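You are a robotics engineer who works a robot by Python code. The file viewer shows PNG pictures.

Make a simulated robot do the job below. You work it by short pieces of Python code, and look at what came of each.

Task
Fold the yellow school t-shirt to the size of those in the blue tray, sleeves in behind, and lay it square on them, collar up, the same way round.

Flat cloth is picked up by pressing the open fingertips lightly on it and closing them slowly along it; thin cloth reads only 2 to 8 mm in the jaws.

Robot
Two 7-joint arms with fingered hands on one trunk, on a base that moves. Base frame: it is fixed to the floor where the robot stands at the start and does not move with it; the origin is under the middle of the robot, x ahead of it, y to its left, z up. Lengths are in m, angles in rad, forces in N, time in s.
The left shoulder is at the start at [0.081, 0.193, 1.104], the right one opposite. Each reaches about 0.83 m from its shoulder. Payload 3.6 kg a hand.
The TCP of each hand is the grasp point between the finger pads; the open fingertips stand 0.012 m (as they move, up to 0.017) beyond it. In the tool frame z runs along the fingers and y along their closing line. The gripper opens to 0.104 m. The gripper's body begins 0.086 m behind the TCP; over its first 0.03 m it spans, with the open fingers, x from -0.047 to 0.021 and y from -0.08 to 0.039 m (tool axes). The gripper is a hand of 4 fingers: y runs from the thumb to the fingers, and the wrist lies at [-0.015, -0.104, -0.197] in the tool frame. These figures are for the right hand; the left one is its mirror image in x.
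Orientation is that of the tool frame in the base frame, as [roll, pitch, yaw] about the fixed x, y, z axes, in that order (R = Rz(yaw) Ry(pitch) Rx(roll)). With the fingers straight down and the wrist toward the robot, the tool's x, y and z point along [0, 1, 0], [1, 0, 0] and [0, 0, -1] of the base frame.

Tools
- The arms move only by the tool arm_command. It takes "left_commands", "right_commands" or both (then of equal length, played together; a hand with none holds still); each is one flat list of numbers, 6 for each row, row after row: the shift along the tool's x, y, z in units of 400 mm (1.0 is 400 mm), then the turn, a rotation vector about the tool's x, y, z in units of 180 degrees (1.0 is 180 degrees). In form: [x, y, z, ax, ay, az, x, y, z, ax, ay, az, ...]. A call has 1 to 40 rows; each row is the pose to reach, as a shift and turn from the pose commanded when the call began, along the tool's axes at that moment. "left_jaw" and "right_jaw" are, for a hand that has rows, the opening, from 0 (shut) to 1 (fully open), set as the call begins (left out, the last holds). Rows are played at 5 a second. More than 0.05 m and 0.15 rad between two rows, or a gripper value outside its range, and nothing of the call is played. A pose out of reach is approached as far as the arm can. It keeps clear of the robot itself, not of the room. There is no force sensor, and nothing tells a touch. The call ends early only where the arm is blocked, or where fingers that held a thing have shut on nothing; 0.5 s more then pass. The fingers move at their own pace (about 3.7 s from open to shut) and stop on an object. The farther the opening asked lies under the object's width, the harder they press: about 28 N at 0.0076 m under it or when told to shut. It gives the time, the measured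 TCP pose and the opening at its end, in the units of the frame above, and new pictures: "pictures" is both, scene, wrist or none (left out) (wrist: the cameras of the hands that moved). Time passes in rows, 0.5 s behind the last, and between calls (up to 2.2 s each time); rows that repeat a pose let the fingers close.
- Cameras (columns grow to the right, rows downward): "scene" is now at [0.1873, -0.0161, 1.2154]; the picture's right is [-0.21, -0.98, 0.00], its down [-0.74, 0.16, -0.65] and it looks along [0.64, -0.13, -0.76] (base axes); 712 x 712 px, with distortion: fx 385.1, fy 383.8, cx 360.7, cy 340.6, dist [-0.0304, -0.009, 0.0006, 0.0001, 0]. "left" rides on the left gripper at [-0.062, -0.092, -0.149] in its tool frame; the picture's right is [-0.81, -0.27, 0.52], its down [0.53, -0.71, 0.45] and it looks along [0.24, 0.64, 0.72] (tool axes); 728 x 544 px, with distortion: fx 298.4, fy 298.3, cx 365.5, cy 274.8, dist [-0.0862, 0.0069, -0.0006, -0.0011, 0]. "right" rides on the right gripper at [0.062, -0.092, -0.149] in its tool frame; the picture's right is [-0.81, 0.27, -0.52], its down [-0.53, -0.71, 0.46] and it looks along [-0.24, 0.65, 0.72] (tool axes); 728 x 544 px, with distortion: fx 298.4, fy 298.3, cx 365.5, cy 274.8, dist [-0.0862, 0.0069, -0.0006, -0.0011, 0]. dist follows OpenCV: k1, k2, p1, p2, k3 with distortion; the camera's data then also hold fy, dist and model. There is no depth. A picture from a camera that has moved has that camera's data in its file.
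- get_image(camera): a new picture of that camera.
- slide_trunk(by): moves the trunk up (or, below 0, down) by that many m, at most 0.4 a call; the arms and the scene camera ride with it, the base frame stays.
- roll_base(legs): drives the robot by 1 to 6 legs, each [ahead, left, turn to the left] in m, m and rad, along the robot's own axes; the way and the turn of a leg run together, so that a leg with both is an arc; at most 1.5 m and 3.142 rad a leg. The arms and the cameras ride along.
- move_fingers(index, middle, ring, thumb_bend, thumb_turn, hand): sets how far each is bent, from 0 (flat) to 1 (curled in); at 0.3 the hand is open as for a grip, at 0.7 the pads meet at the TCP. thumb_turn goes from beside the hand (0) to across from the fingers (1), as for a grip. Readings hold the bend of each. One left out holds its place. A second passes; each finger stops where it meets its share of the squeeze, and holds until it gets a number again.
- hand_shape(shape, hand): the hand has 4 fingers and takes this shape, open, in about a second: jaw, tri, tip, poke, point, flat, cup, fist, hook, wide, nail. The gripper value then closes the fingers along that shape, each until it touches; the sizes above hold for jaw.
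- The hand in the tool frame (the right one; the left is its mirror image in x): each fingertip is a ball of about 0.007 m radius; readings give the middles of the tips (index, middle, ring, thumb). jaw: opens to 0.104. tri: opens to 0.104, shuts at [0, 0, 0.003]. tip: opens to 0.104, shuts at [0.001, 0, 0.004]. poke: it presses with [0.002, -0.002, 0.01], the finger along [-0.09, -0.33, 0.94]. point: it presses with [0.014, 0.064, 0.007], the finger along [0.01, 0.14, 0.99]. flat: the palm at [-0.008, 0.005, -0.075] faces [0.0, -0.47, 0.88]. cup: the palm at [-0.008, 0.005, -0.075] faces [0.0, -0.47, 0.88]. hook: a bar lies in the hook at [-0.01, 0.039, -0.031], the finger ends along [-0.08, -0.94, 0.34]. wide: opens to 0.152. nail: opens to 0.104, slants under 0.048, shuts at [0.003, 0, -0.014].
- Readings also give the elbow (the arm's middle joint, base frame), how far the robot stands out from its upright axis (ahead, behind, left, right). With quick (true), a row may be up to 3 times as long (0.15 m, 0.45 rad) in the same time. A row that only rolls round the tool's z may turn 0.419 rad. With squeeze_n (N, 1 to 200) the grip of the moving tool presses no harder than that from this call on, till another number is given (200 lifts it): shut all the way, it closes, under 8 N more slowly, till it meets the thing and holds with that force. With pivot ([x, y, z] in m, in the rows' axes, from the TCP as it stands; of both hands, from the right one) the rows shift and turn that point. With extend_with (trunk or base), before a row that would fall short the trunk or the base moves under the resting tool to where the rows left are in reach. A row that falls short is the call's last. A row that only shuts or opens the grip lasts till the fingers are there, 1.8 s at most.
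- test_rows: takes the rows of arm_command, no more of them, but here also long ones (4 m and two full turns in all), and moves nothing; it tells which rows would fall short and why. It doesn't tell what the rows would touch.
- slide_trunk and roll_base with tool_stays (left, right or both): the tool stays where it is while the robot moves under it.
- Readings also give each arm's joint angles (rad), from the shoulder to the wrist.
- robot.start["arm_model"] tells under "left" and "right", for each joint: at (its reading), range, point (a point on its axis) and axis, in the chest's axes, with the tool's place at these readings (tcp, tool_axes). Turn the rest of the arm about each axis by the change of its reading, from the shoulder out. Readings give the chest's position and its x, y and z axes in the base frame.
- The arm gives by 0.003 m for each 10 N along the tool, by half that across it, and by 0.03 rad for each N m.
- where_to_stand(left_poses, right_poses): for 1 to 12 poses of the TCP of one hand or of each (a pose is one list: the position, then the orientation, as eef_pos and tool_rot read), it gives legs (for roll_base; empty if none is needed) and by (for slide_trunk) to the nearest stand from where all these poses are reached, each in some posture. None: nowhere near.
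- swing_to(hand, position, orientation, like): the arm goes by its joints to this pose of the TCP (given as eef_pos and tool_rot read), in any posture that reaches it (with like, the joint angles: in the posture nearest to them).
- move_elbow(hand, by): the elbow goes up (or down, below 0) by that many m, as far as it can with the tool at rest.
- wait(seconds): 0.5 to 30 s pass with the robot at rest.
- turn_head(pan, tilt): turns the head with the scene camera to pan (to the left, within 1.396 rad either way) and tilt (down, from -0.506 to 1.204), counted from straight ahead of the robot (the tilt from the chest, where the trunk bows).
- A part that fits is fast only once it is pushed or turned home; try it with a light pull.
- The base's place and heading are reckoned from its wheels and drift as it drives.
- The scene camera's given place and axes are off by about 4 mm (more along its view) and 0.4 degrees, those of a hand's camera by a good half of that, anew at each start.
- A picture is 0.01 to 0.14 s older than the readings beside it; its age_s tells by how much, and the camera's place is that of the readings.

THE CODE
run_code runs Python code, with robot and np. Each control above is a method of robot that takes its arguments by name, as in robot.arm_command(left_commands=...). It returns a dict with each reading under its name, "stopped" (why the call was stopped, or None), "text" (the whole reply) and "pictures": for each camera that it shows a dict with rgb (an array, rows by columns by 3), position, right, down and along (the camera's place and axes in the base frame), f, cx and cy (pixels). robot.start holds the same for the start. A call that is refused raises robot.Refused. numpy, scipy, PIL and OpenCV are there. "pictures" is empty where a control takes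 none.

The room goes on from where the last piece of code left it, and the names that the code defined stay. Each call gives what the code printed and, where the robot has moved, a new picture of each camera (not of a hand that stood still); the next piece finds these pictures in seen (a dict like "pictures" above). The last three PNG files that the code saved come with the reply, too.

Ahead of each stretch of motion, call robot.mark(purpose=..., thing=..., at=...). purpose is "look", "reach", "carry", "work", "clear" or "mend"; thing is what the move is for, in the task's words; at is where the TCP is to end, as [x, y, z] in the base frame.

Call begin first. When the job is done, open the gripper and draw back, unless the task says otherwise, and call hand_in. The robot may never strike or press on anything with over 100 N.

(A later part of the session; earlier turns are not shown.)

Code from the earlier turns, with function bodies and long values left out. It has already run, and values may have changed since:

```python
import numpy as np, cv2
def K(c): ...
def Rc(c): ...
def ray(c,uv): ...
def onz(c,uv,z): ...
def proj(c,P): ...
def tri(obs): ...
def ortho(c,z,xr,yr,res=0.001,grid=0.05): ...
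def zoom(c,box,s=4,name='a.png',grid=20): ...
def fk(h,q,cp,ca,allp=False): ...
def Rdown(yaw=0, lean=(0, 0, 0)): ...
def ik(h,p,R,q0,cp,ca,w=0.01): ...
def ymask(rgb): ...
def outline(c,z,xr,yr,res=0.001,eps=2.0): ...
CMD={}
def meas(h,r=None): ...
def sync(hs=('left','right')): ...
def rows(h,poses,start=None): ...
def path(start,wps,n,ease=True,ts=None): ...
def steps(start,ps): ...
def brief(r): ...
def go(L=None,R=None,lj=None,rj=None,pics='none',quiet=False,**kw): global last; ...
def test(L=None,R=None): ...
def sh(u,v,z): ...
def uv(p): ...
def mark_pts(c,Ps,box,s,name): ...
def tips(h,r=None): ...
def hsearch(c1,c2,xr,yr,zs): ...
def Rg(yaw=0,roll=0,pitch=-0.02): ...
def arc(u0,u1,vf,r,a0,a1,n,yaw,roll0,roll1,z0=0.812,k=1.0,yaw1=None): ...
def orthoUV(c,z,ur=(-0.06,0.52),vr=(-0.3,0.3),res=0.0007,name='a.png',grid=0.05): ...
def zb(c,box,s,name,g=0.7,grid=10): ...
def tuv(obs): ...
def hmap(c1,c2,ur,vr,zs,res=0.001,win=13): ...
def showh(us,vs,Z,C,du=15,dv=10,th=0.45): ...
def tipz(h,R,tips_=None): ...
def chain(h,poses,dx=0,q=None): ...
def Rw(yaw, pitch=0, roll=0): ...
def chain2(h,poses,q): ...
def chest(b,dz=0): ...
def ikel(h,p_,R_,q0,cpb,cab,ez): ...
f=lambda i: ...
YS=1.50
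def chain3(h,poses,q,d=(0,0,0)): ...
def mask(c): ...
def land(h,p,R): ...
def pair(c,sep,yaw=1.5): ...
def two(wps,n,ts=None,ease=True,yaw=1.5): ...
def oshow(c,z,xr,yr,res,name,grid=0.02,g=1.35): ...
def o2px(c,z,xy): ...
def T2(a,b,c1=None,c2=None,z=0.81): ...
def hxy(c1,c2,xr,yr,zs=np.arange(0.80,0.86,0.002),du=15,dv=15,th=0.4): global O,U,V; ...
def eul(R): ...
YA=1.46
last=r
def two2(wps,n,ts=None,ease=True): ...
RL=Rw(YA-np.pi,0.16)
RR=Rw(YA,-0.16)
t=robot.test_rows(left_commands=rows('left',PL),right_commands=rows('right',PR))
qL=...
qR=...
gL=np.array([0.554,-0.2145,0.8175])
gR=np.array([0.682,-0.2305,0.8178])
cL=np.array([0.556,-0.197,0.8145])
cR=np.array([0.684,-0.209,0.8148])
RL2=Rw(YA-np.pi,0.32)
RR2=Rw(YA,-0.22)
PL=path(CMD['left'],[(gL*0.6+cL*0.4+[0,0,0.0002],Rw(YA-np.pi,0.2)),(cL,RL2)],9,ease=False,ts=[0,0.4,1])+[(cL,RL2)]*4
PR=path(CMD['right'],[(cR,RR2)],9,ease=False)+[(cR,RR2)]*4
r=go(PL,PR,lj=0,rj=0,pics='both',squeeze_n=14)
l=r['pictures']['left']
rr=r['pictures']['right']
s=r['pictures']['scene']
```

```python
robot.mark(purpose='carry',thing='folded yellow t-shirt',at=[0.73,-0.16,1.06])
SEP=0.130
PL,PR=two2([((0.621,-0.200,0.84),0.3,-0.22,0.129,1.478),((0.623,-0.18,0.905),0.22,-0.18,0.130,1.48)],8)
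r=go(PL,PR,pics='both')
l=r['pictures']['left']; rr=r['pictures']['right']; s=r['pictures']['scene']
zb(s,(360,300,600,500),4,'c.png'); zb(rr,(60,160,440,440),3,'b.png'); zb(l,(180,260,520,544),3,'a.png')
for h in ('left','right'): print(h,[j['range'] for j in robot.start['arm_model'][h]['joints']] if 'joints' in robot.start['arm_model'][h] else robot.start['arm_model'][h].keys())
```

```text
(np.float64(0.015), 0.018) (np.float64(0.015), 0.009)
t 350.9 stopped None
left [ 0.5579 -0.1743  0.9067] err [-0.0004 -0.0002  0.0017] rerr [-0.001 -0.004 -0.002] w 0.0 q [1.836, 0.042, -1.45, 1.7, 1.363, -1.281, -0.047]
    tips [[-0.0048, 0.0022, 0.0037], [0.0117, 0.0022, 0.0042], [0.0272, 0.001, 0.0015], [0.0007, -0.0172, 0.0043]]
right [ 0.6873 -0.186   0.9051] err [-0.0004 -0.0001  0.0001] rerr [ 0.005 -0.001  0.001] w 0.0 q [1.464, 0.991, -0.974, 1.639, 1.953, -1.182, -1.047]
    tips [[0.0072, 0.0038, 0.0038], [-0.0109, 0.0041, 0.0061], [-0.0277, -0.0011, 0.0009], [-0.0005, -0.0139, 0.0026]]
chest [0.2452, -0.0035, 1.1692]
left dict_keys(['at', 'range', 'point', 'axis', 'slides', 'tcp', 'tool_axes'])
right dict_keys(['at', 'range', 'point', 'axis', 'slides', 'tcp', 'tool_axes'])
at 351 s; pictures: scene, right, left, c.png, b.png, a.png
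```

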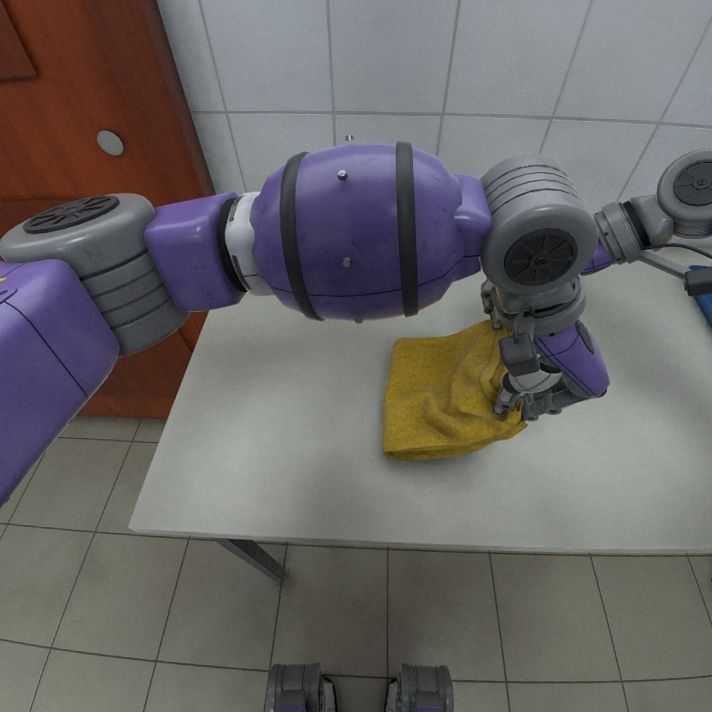

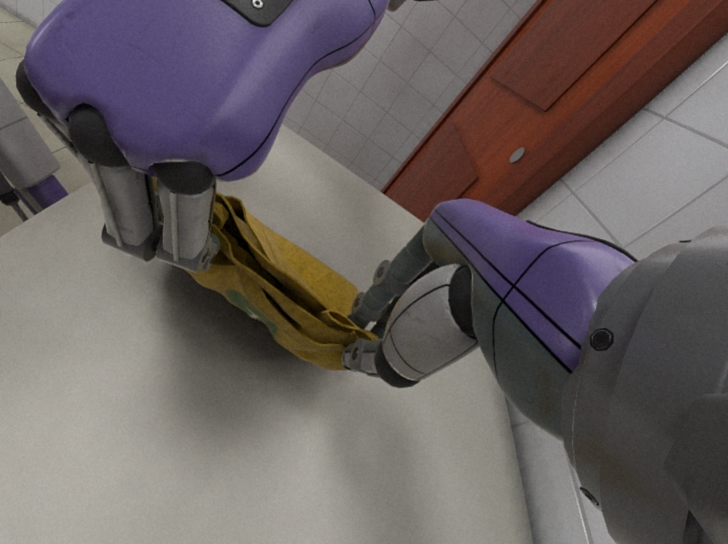

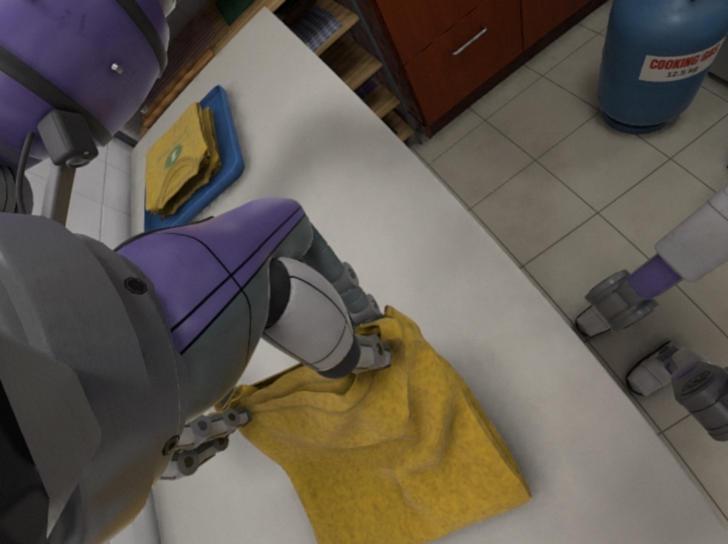

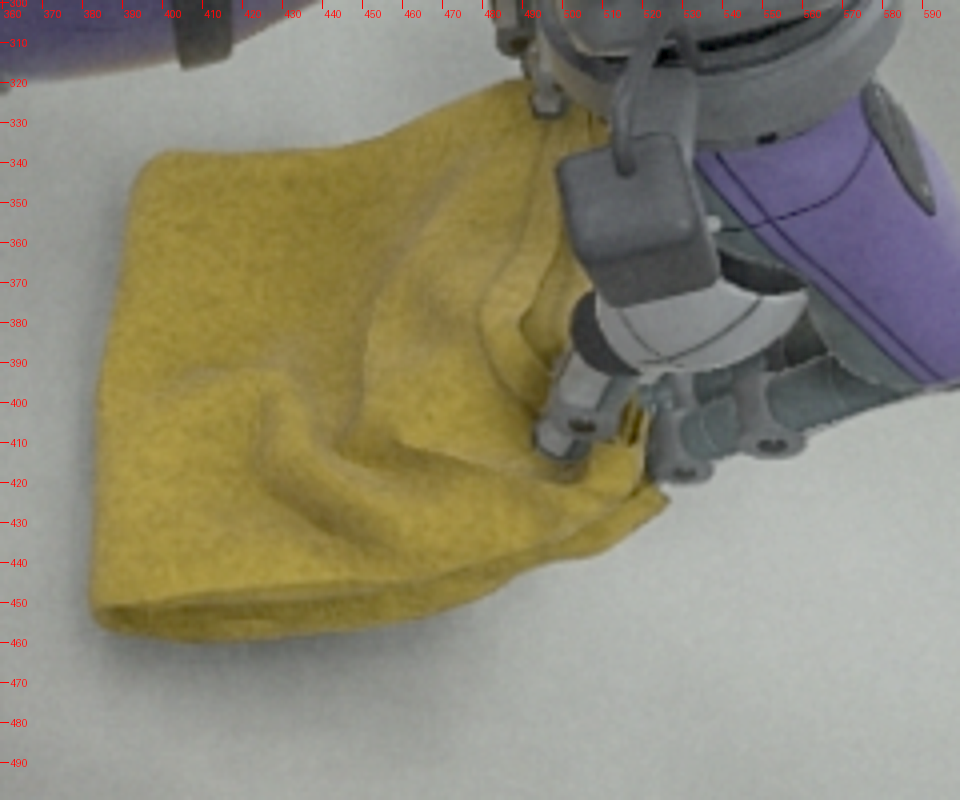

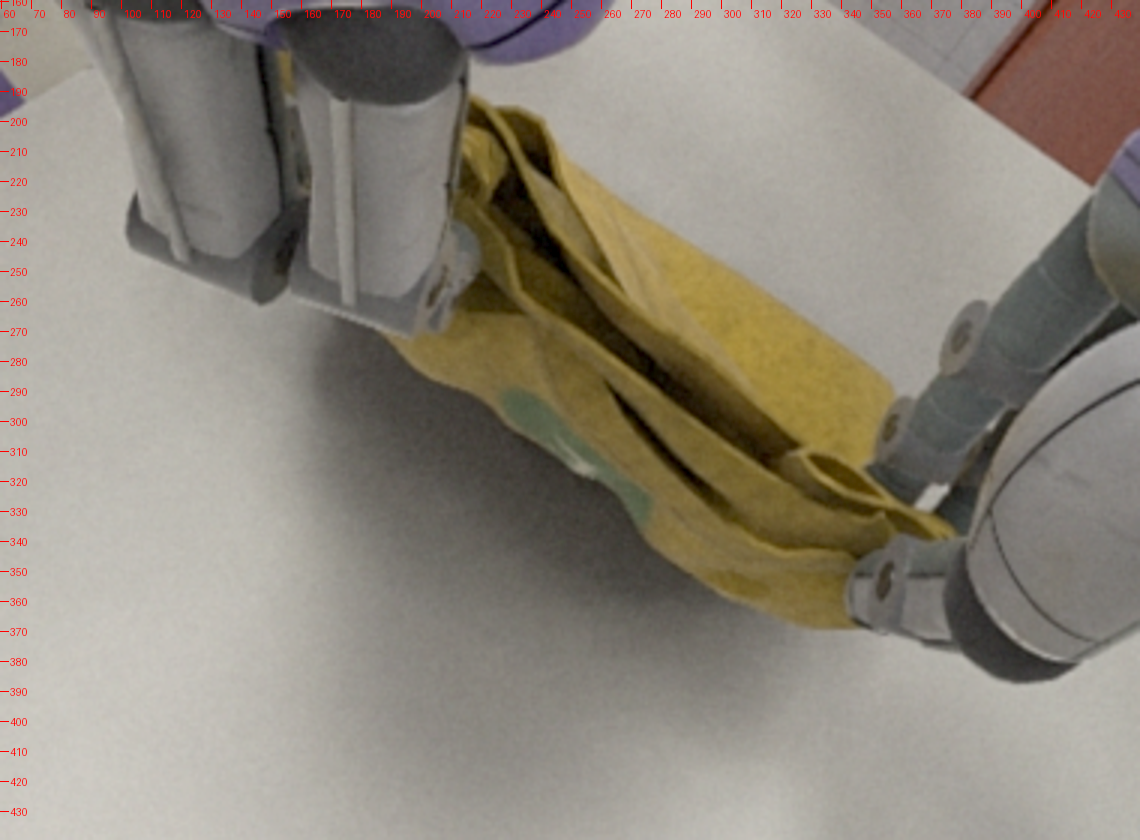

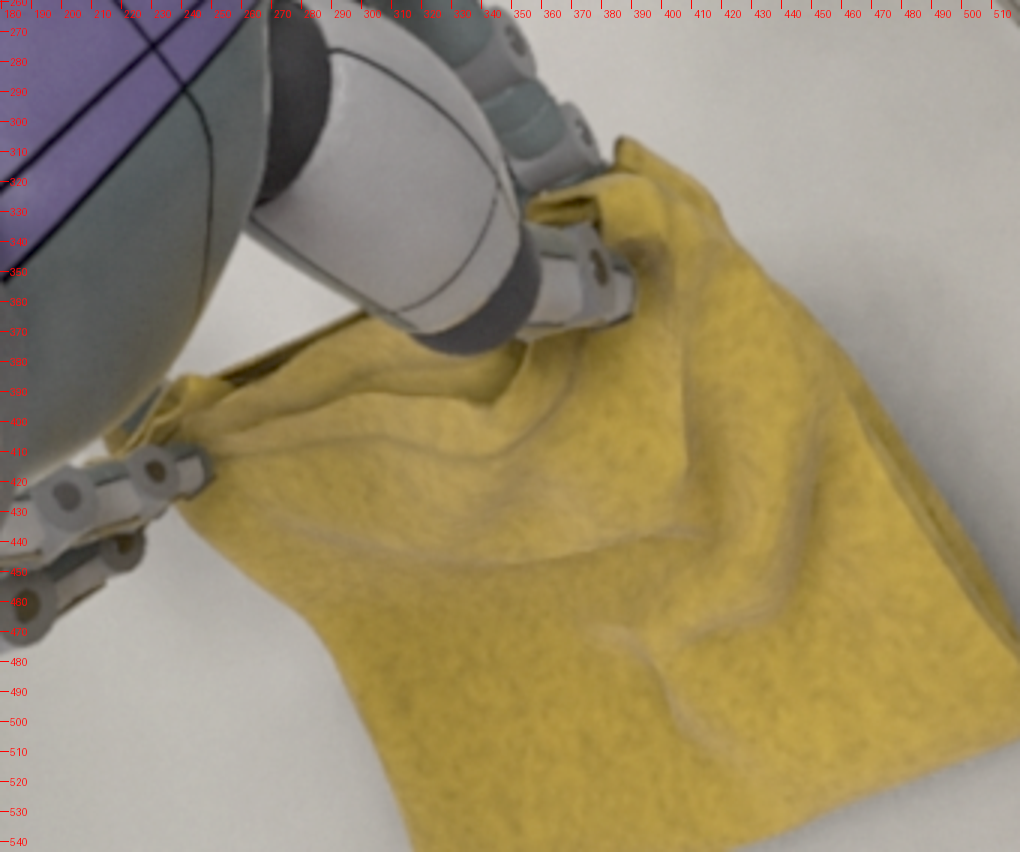

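```python
print(robot.start['arm_model']['right']['range'])
def two3(wps,n,ts=None,ease=True):
    A=[];B=[]
    for c,pl,pr,sep,yp in wps:
        a,b=pair(c,sep,yp); A.append((a,Rw(yp-0.02-np.pi,pl))); B.append((b,Rw(yp-0.02,pr)))
    if ts is None:
        c0=(CMD['left'][0]+CMD['right'][0])/2; C=[c0]+[np.array(w[0]) for w in wps]; d=[np.linalg.norm(C[i+1]-C[i]) for i in range(len(wps))]; ts=np.r_[0,np.cumsum(d)]/sum(d)
    PL=path(CMD['left'],A,n,ease,ts); PR=path(CMD['right'],B,n,ease,ts)
    print(steps(CMD['left'],PL),steps(CMD['right'],PR)); return PL,PR
PL,PR=two3([((0.628,-0.15,0.965),0.14,-0.13,0.131,1.485),((0.640,-0.135,1.02),0.06,-0.08,0.132,1.49),((0.665,-0.14,1.06),0.0,-0.05,0.132,1.50)],14)
t=robot.test_rows(left_commands=rows('left',PL),right_commands=rows('right',PR)); print(t['text'])
qL=chain3('left',[PL[5],PL[-1]],np.array(last['left_joint angles'])); qR=chain3('right',[PR[5],PR[-1]],np.array(last['right_joint angles']))
d=np.array([0.085,-0.595,0])
chain3('right',[((0.814,-0.80,1.06),Rw(1.48,-0.05)),((0.812,-0.84,1.04),Rw(1.48,-0.05)),((0.812,-0.83,1.01),Rw(1.48,0.0))],qR,d)
```

```text
[[-1.15192, 2.96706], [-0.40143, 2.56563], [-2.56563, 2.56563], [0.03491, 2.51327], [-2.86234, 2.86234], [-2.00713, 2.00713], [-3.00197, 3.00197]]
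(np.float64(0.017), 0.022) (np.float64(0.017), 0.014)
every row is in reach
left fingertips at the last pose, as now bent (base frame): [[0.593, -0.137, 1.057], [0.61, -0.139, 1.056], [0.626, -0.139, 1.06], [0.601, -0.119, 1.057]]
right fingertips at the last pose, as now bent (base frame): [[0.724, -0.14, 1.056], [0.742, -0.142, 1.054], [0.757, -0.148, 1.059], [0.73, -0.159, 1.056]]
left [ 0.563 -0.143  0.968] err 0.000 0.00 [ 1.89  0.18 -1.32  1.83  1.47 -1.31 -0.05] elbow [0.57 0.21 1.11] wrist [ 0.59 -0.07  1.18]
left [ 0.599 -0.135  1.06 ] err 0.000 0.00 [ 1.97  0.22 -1.14  1.74  1.64 -1.35 -0.15] elbow [0.58 0.23 1.14] wrist [ 0.62 -0.03  1.26]
right [ 0.694 -0.155  0.968] err 0.000 0.00 [ 1.64  0.92 -0.99  1.68  1.89 -1.28 -0.83] elbow [ 0.45 -0.43  1.09] wrist [ 0.7  -0.28  1.15]
right [ 0.731 -0.145  1.06 ] err 0.000 0.00 [ 1.92  0.74 -1.01  1.45  1.89 -1.51 -0.76] elbow [ 0.5  -0.39  1.14] wrist [ 0.74 -0.26  1.25]
right [ 0.814 -0.8    1.06 ] err 0.000 0.00 [ 1.9   0.84 -0.98  1.4   1.94 -1.58 -0.88] elbow [ 0.57 -1.01  1.14] wrist [ 0.82 -0.92  1.25]
right [ 0.812 -0.84   1.04 ] err 0.000 0.00 [ 1.86  0.9  -0.97  1.36  1.95 -1.6  -0.99] elbow [ 0.55 -1.02  1.13] wrist [ 0.82 -0.96  1.23]
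right [ 0.812 -0.83   1.01 ] err 0.000 0.00 [ 1.82  0.89 -1.01  1.41  1.9  -1.55 -0.97] elbow [ 0.55 -1.02  1.12] wrist [ 0.82 -0.94  1.21]
at 351 s; pictures: scene
```

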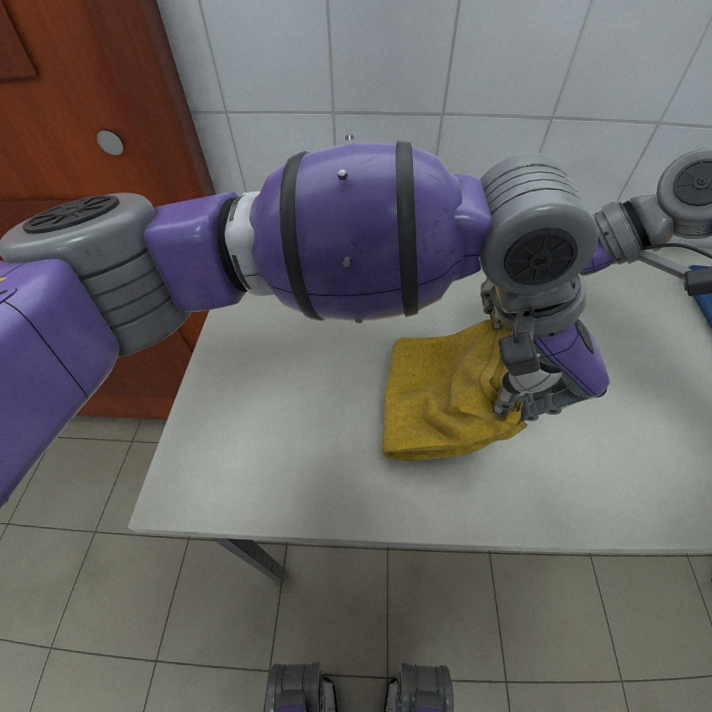

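```python
robot.mark(purpose='carry',thing='folded yellow t-shirt',at=list(PR[-1][0]))
r=go(PL,PR,pics='both')
print(r['right_elbow'],r['left_elbow'],r['stands out'])
l=r['pictures']['left']; rr=r['pictures']['right']; s=r['pictures']['scene']
zb(rr,(60,160,440,480),3,'b.png'); zb(l,(180,260,560,544),3,'a.png')
```

```text
t 354.3 stopped None
left [ 0.5988 -0.1355  1.0614] err [-0.0004 -0.0002  0.0014] rerr [ 0.002 -0.     0.002] w 0.0 q [1.986, 0.225, -1.155, 1.737, 1.648, -1.337, -0.15]
    tips [[-0.0017, 0.0029, 0.0044], [0.0117, 0.0022, 0.0042], [0.0272, 0.001, 0.0015], [0.0014, -0.0157, 0.0042]]
right [ 0.7306 -0.1446  1.0595] err [-0.0002  0.0001 -0.0005] rerr [0.001 0.002 0.   ] w 0.0 q [1.908, 0.738, -1.004, 1.452, 1.887, -1.51, -0.756]
    tips [[0.0072, 0.0038, 0.0038], [-0.0109, 0.0041, 0.0061], [-0.0277, -0.0011, 0.0009], [-0.0005, -0.0139, 0.0026]]
chest [0.245, -0.0035, 1.1703]
[0.505, -0.391, 1.136] [0.575, 0.229, 1.146] [0.6, 0.26, 0.3, 0.46]
at 354 s; pictures: scene, right, left, b.png, a.png
```

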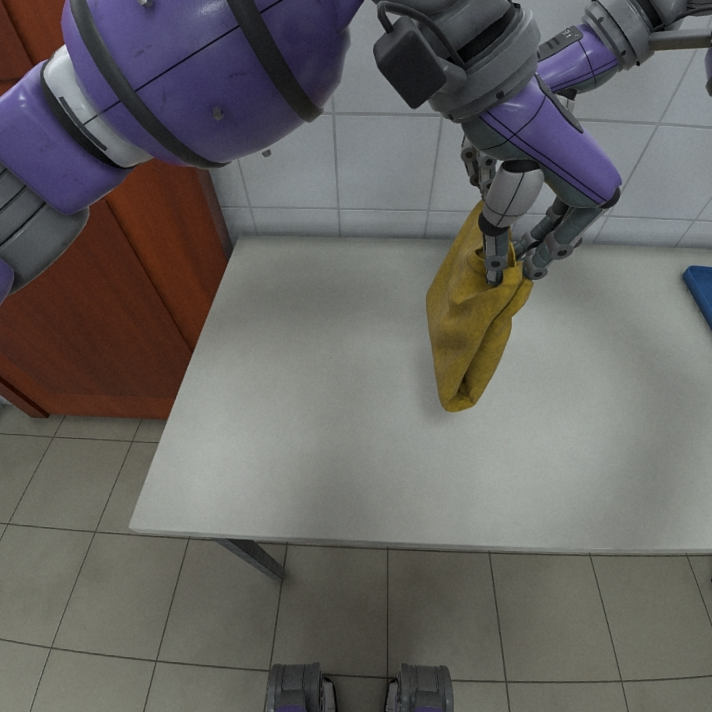

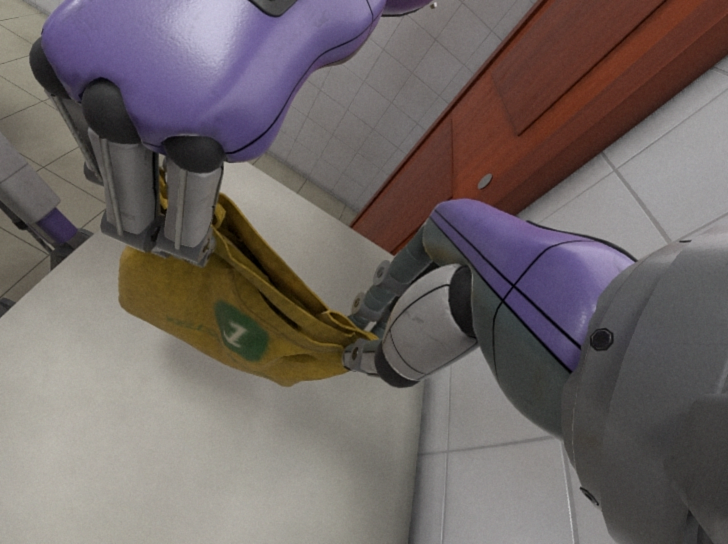

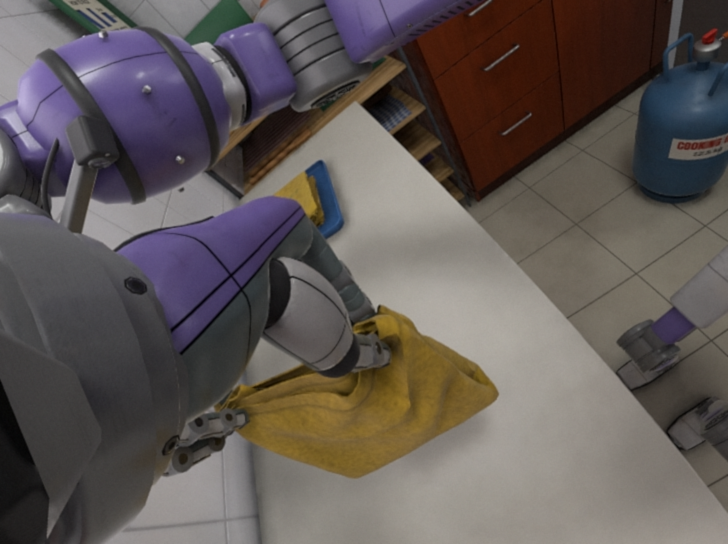

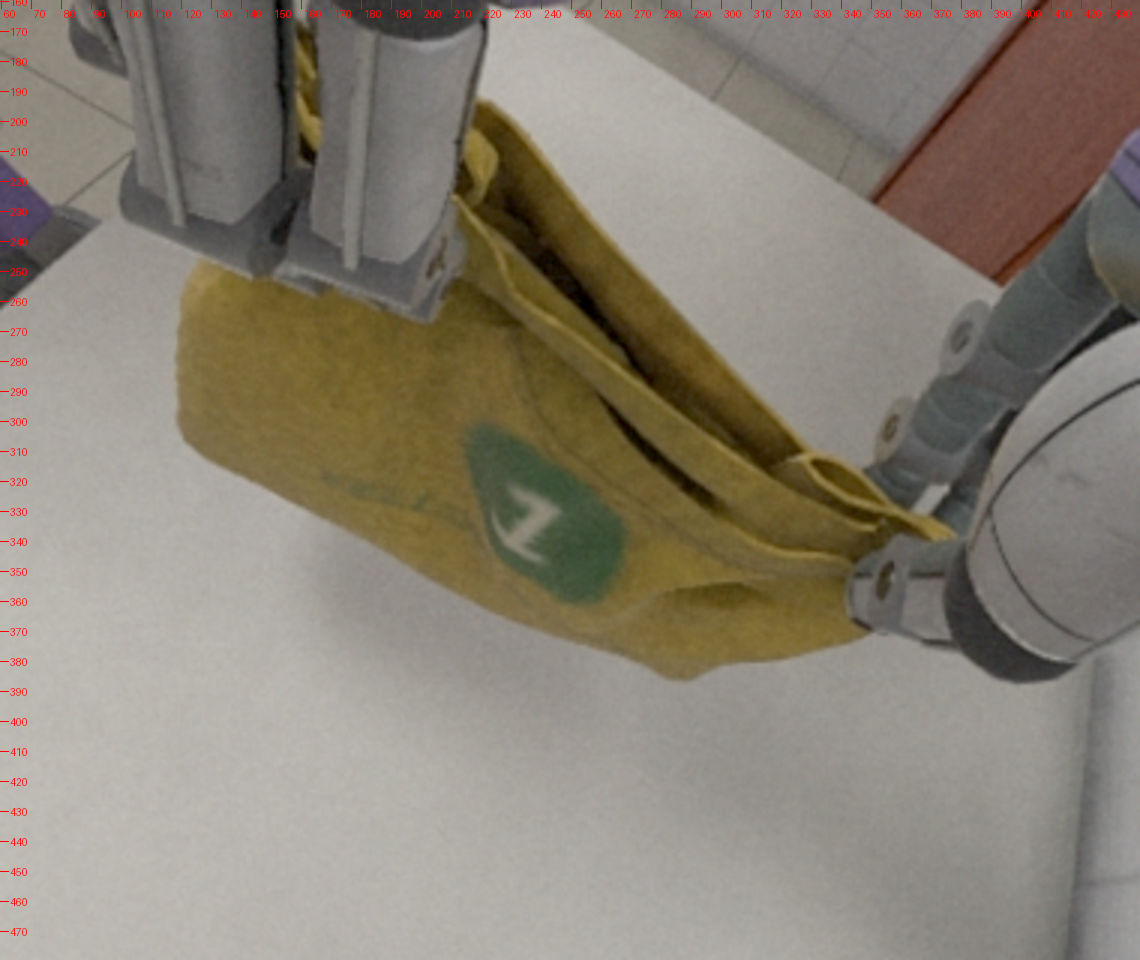

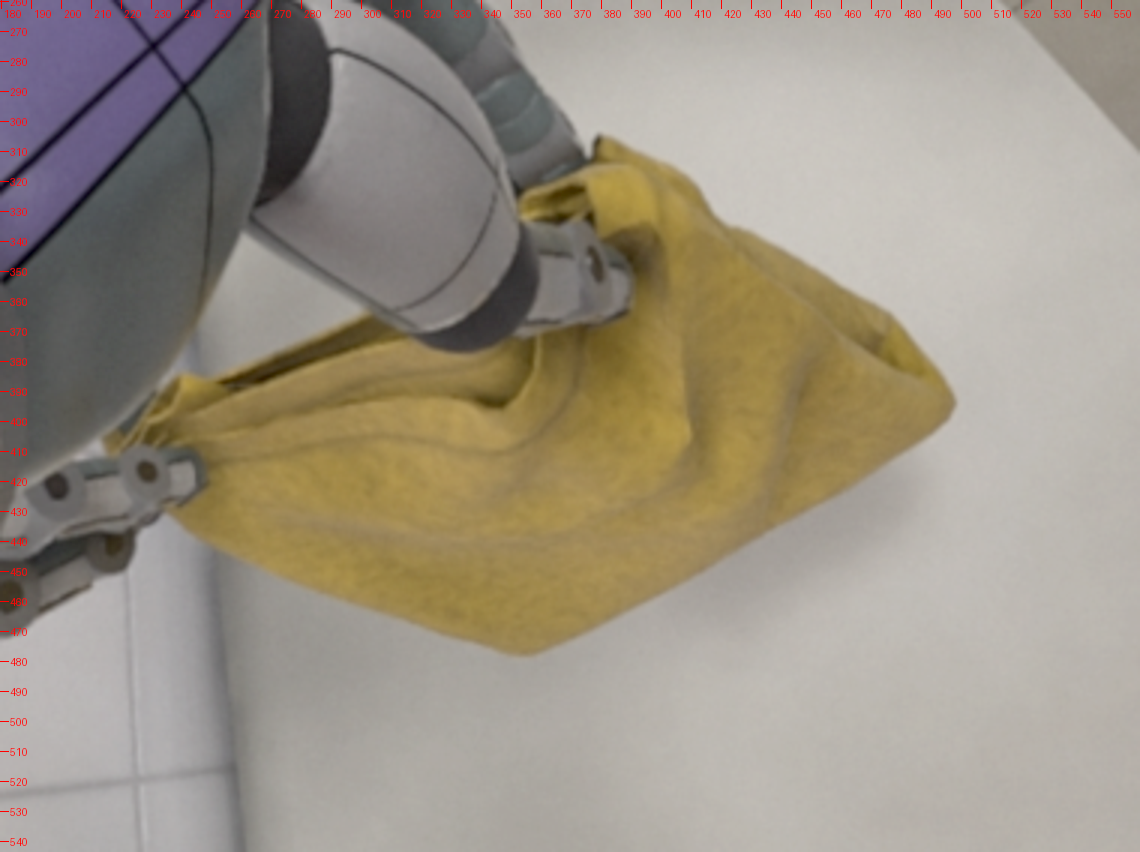

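```python
print('near',tri([(s,(453,410)),(l,(498,394)),(rr,(121,300))]))
print('far',tri([(s,(428,297)),(l,(354,477)),(rr,(288,385))]))
zb(s,(400,170,560,430),4,'c.png')
```

```text
near (array([ 0.5649, -0.112 ,  0.8821]), [0.0055, 0.0076, 0.0106])
far (array([ 0.7585, -0.1138,  0.8628]), [0.0099, 0.0061, 0.0154])
at 354 s; pictures: c.png
```

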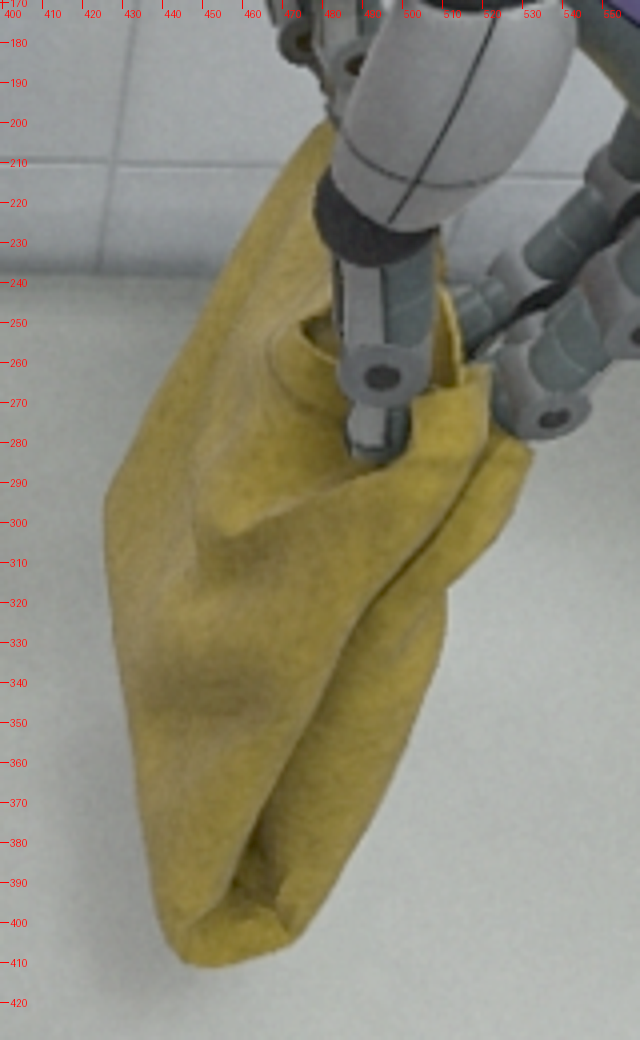

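```python
print('near +y',tri([(s,(444,409)),(l,(498,394))]))
print('far +y',tri([(s,(426,297)),(l,(354,477))]))
print('near -y',tri([(s,(472,405)),(rr,(121,305))]))
for z in (0.86,0.875,0.89): print(z,onz(rr,(288,386),z).round(3),onz(l,(354,477),z).round(3),onz(s,(426,297),z).round(3),'|',onz(rr,(121,305),z).round(3),onz(l,(498,394),z).round(3),onz(s,(452,411),z).round(3))
```

```text
near +y (array([ 0.5658, -0.1002,  0.8946]), [0.0017, 0.0017])
far +y (array([ 0.7478, -0.1026,  0.8853]), [0.0014, 0.0014])
near -y (array([ 0.5674, -0.1299,  0.8984]), [0.0012, 0.0012])
0.86 [ 0.749 -0.127  0.86 ] [ 0.763 -0.109  0.86 ] [ 0.773 -0.108  0.86 ] | [ 0.555 -0.117  0.86 ] [ 0.568 -0.109  0.86 ] [ 0.582 -0.116  0.86 ]
0.875 [ 0.745 -0.131  0.875] [ 0.754 -0.106  0.875] [ 0.758 -0.104  0.875] | [ 0.559 -0.123  0.875] [ 0.567 -0.106  0.875] [ 0.574 -0.112  0.875]
0.89 [ 0.741 -0.136  0.89 ] [ 0.745 -0.103  0.89 ] [ 0.743 -0.1    0.89 ] | [ 0.564 -0.128  0.89 ] [ 0.566 -0.103  0.89 ] [ 0.566 -0.108  0.89 ]
at 354 s; pictures: none, as the robot has not moved
```

```python
print('leg foot',onz(s,(700,557),0.0))
x0,y0,h0=last['robot x, y, heading']; tx,ty=0.276,-0.58
dx,dy=tx-x0,ty-y0; a=dx*np.cos(h0)+dy*np.sin(h0); b=-dx*np.sin(h0)+dy*np.cos(h0); print(a,b)
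robot.mark(purpose='carry',thing='folded yellow t-shirt',at=[0.816,-0.72,1.06])
r=robot.roll_base(legs=[[float(a),float(b),0.0]]); last=r; sync(); brief(r); print(r['robot x, y, heading'],r['right_elbow'],r['stands out'])
cpb=np.array(last['chest position']); cab=np.array(last['chest axes'])
```

```text
leg foot [ 0.5266 -1.0296  0.    ]
0.09341513674501233 -0.5736633614123449
t 360.1 stopped None
left [ 0.6839 -0.7085  1.061 ] err [0. 0. 0.] rerr [0. 0. 0.] w 0.0 q [1.986, 0.225, -1.155, 1.738, 1.646, -1.337, -0.15]
    tips [[-0.0017, 0.0029, 0.0044], [0.0117, 0.0022, 0.0042], [0.0272, 0.001, 0.0015], [0.0014, -0.0157, 0.0042]]
right [ 0.8158 -0.7174  1.0595] err [0. 0. 0.] rerr [0. 0. 0.] w 0.0 q [1.908, 0.74, -1.004, 1.454, 1.887, -1.51, -0.754]
    tips [[0.0072, 0.0038, 0.0038], [-0.0109, 0.0041, 0.0061], [-0.0277, -0.0011, 0.0009], [-0.0005, -0.0139, 0.0026]]
chest [0.3303, -0.5766, 1.1703]
[0.2745, -0.5737, -0.007] [0.59, -0.964, 1.136] [0.6, 0.26, 0.3, 0.46]
at 360 s; pictures: scene, right, left
```

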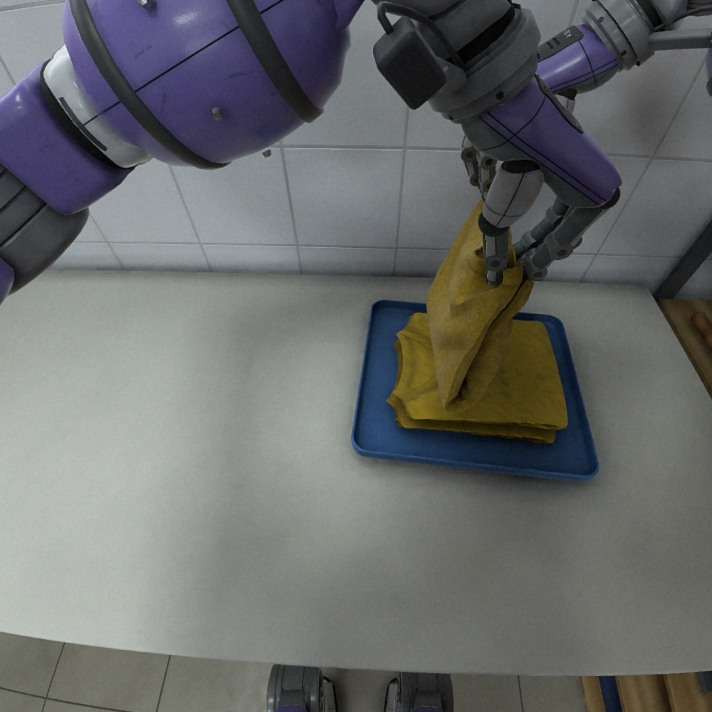

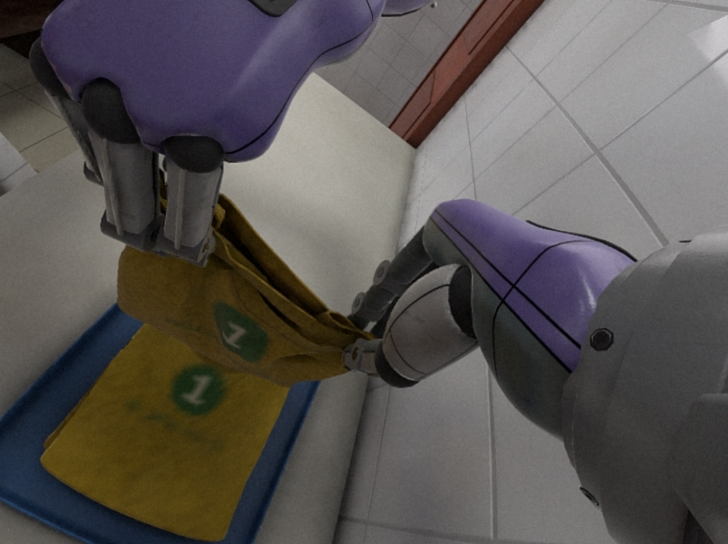

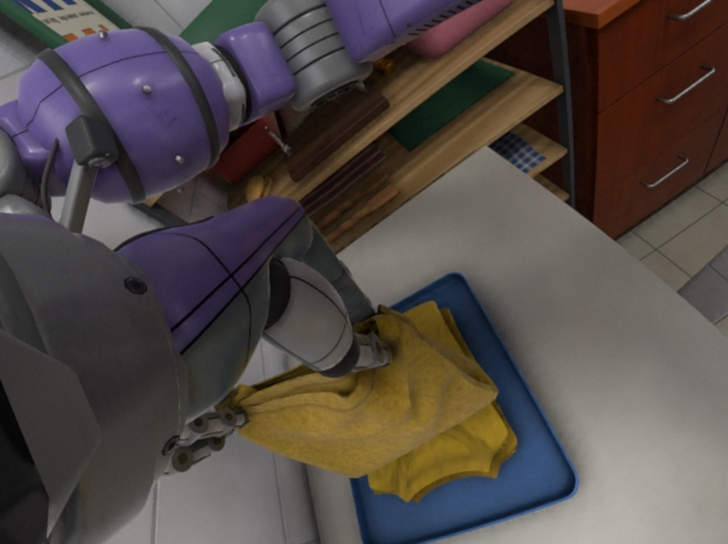

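```python
s=seen['scene']; l=seen['left']; rr=seen['right']; s6,l6,r6=s,l,rr
zb(s,(370,295,590,455),5,'c.png'); zb(rr,(20,300,320,544),4,'b.png',g=0.6); zb(l,(350,280,550,520),4,'a.png',g=0.6)
```

```text
at 360 s; pictures: c.png, b.png, a.png
```

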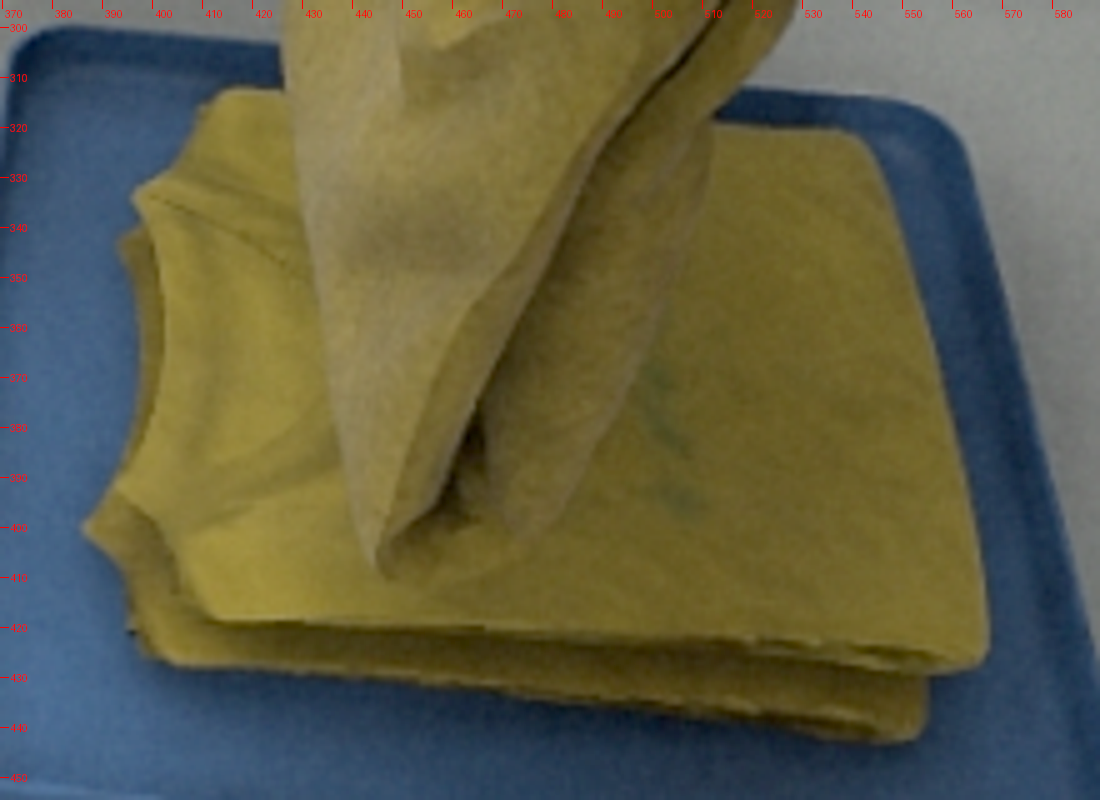

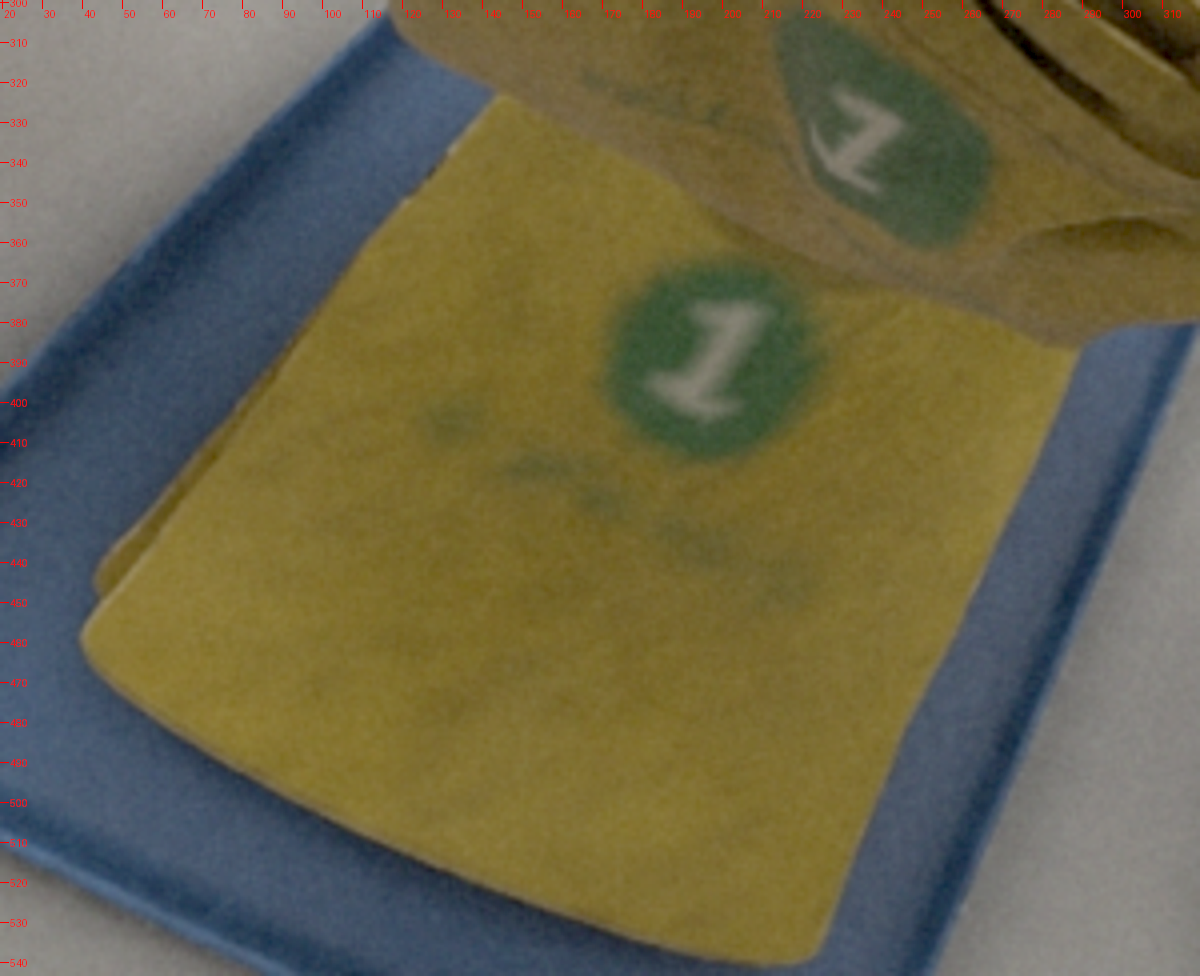

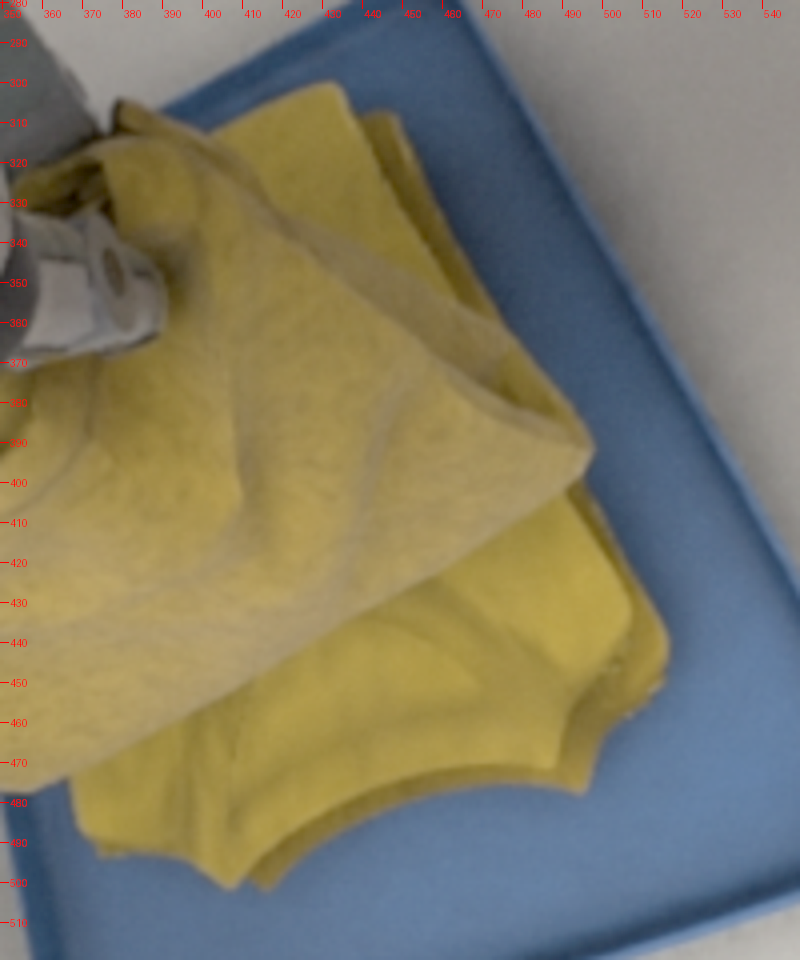

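```python
for nm,o in [('top near fold',[(s,(566,426)),(l,(433,301)),(rr,(40,460))]),('top far fold',[(s,(541,321)),(rr,(222,539))]),
 ('top near sh',[(s,(412,418)),(l,(507,433))]),('top far sh',[(s,(413,313)),(l,(370,488))]),('top near neck',[(s,(393,392)),(l,(488,471))]),('top far neck',[(s,(396,334)),(l,(407,501))]),
 ('low near neck',[(s,(386,400)),(l,(496,477))]),('low far neck',[(s,(393,344)),(l,(417,501))]),('low near sh',[(s,(402,427)),(l,(517,443))]),('low near fold',[(s,(554,441)),(l,(448,308)),(rr,(43,445))])]:
    print(nm,tri(o))
oshow(s,0.845,(0.6,0.93),(-0.92,-0.55),0.0004,'o.png',grid=0.02)
oshow(rr,0.845,(0.6,0.93),(-0.92,-0.55),0.0004,'o2.png',grid=0.02,g=1.7)
```

```text
top near fold (array([ 0.6566, -0.8341,  0.8361]), [0.0002, 0.0003, 0.0002])
top far fold (array([ 0.8251, -0.8507,  0.8419]), [0.0009, 0.0009])
top near sh (array([ 0.6695, -0.646 ,  0.8374]), [0.0022, 0.0022])
top far sh (array([ 0.8449, -0.6641,  0.8389]), [0.0024, 0.0024])
top near neck (array([ 0.7076, -0.6245,  0.8365]), [0.0018, 0.0018])
top far neck (array([ 0.8076, -0.6352,  0.8341]), [0.0017, 0.0017])
low near neck (array([ 0.7072, -0.6165,  0.8163]), [0.0019, 0.0019])
low far neck (array([ 0.8053, -0.632 ,  0.8131]), [0.0016, 0.0016])
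low near sh (array([ 0.6683, -0.6351,  0.8147]), [0.0018, 0.0018])
low near fold (array([ 0.6462, -0.8238,  0.8145]), [0.0006, 0.0005, 0.0001])
at 360 s; pictures: o.png, o2.png
```

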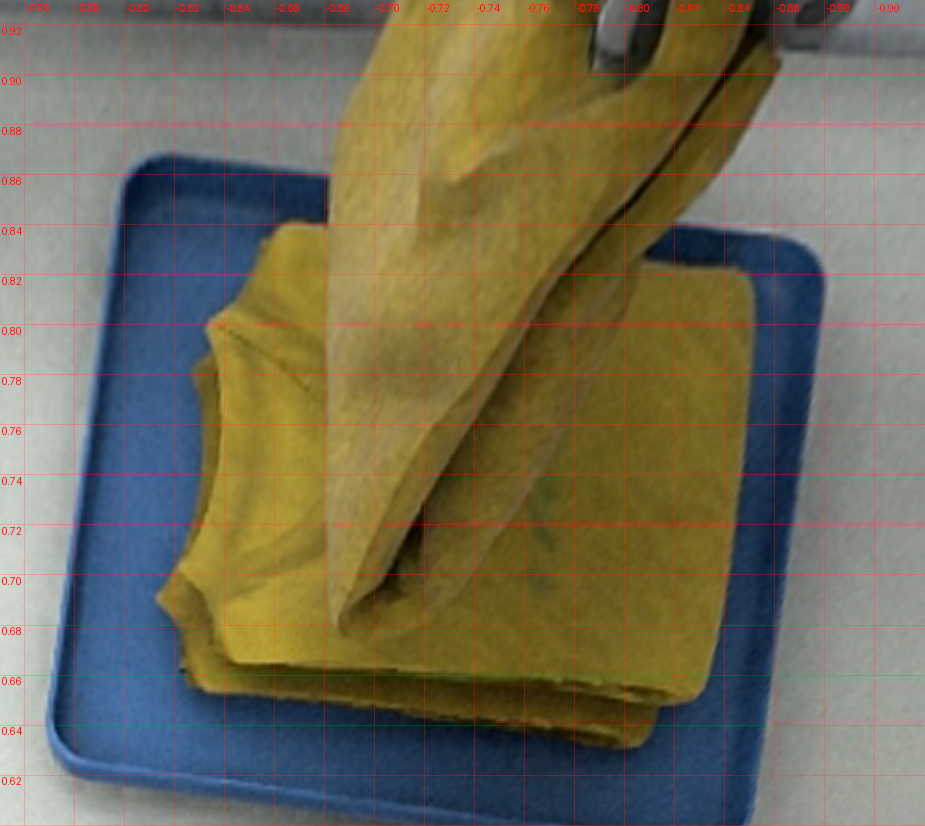

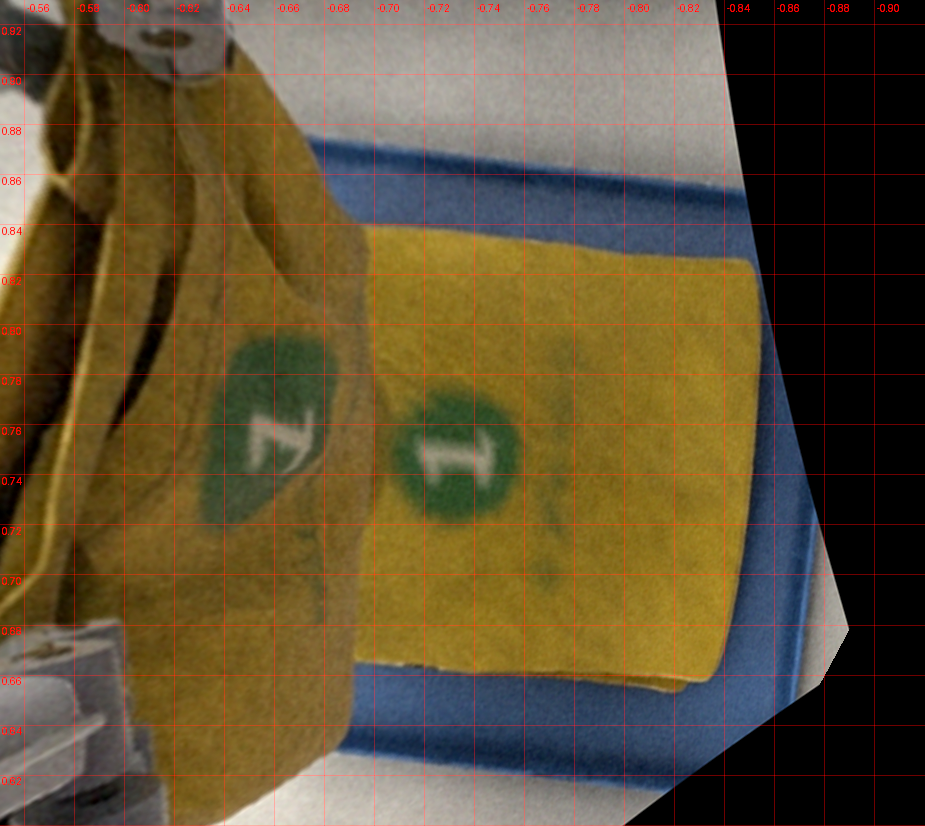

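```python
def two4(wps,n,ts=None,ease=True,hy=1.48):
    A=[];B=[]
    for c,pl,pr,sep,yp in wps:
        a,b=pair(c,sep,yp); A.append((a,Rw(hy-np.pi,pl))); B.append((b,Rw(hy,pr)))
    if ts is None:
        c0=(CMD['left'][0]+CMD['right'][0])/2; C=[c0]+[np.array(w[0]) for w in wps]; d=[np.linalg.norm(C[i+1]-C[i]) for i in range(len(wps))]; ts=np.r_[0,np.cumsum(d)]/sum(d)
    PL=path(CMD['left'],A,n,ease,ts); PR=path(CMD['right'],B,n,ease,ts)
    print(steps(CMD['left'],PL),steps(CMD['right'],PR)); return PL,PR
PL,PR=two4([((0.748,-0.80,1.058),-0.12,0.08,0.132,1.49),((0.747,-0.862,1.04),-0.22,0.18,0.132,1.47)],14)
t=robot.test_rows(left_commands=rows('left',PL),right_commands=rows('right',PR)); print(t['text'])
qL=chain3('left',[PL[6],PL[-1],((0.688,-0.75,0.96),Rw(1.48-np.pi,-0.5)),((0.692,-0.665,0.872),Rw(1.48-np.pi,-0.75)),((0.70,-0.59,0.90),Rw(1.48-np.pi,-0.7))],np.array(last['left_joint angles']))
qR=chain3('right',[PR[6],PR[-1],((0.82,-0.76,0.96),Rw(1.48,0.45)),((0.824,-0.67,0.872),Rw(1.48,0.65)),((0.83,-0.60,0.90),Rw(1.48,0.6))],np.array(last['right_joint angles']))
```

```text
(np.float64(0.014), 0.021) (np.float64(0.014), 0.021)
every row is in reach
left fingertips at the last pose, as now bent (base frame): [[0.679, -0.858, 1.037], [0.693, -0.859, 1.036], [0.709, -0.858, 1.039], [0.684, -0.84, 1.033]]
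right fingertips at the last pose, as now bent (base frame): [[0.806, -0.864, 1.035], [0.824, -0.866, 1.033], [0.839, -0.872, 1.039], [0.812, -0.883, 1.04]]
left [ 0.682 -0.784  1.059] err 0.000 0.00 [ 1.96  0.06 -1.18  1.6   1.58 -1.22 -0.15] elbow [ 0.66 -0.4   1.14] wrist [ 0.71 -0.66  1.24]
left [ 0.681 -0.855  1.04 ] err 0.000 0.00 [ 1.9  -0.09 -1.21  1.44  1.5  -1.07 -0.2 ] elbow [ 0.65 -0.44  1.12] wrist [ 0.71 -0.71  1.21]
left [ 0.688 -0.75   0.96 ] err 0.000 0.00 [ 1.5   0.34 -1.13  1.8   1.57 -0.83 -0.52] elbow [ 0.61 -0.31  1.01] wrist [ 0.72 -0.57  1.08]
left [ 0.692 -0.665  0.872] err 0.000 0.00 [ 1.03  0.48 -0.83  1.7   1.93 -0.91 -1.23] elbow [ 0.51 -0.26  0.92] wrist [ 0.73 -0.46  0.95]
left [ 0.7  -0.59  0.9 ] err 0.000 0.00 [ 1.05  0.66 -0.73  1.78  2.02 -1.01 -1.2 ] elbow [ 0.51 -0.21  0.95] wrist [ 0.73 -0.39  0.98]
right [ 0.814 -0.794  1.058] err 0.000 0.00 [ 1.95  0.82 -1.02  1.38  1.87 -1.65 -0.87] elbow [ 0.57 -0.98  1.15] wrist [ 0.82 -0.89  1.26]
right [ 0.813 -0.869  1.04 ] err 0.000 0.00 [ 1.96  0.9  -1.06  1.3   1.8  -1.73 -1.02] elbow [ 0.56 -1.    1.15] wrist [ 0.82 -0.94  1.25]
right [ 0.82 -0.76  0.96] err 0.000 0.00 [ 1.9   0.65 -1.23  1.44  1.54 -1.64 -0.72] elbow [ 0.61 -0.94  1.13] wrist [ 0.83 -0.77  1.18]
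right [ 0.824 -0.67   0.872] err 0.000 0.00 [ 1.84  0.32 -1.41  1.26  1.33 -1.59 -0.57] elbow [ 0.64 -0.84  1.09] wrist [ 0.84 -0.64  1.09]
right [ 0.83 -0.6   0.9 ] err 0.000 0.00 [ 1.89  0.15 -1.38  1.13  1.36 -1.6  -0.54] elbow [ 0.65 -0.79  1.11] wrist [ 0.85 -0.58  1.12]
at 360 s; pictures: scene
```

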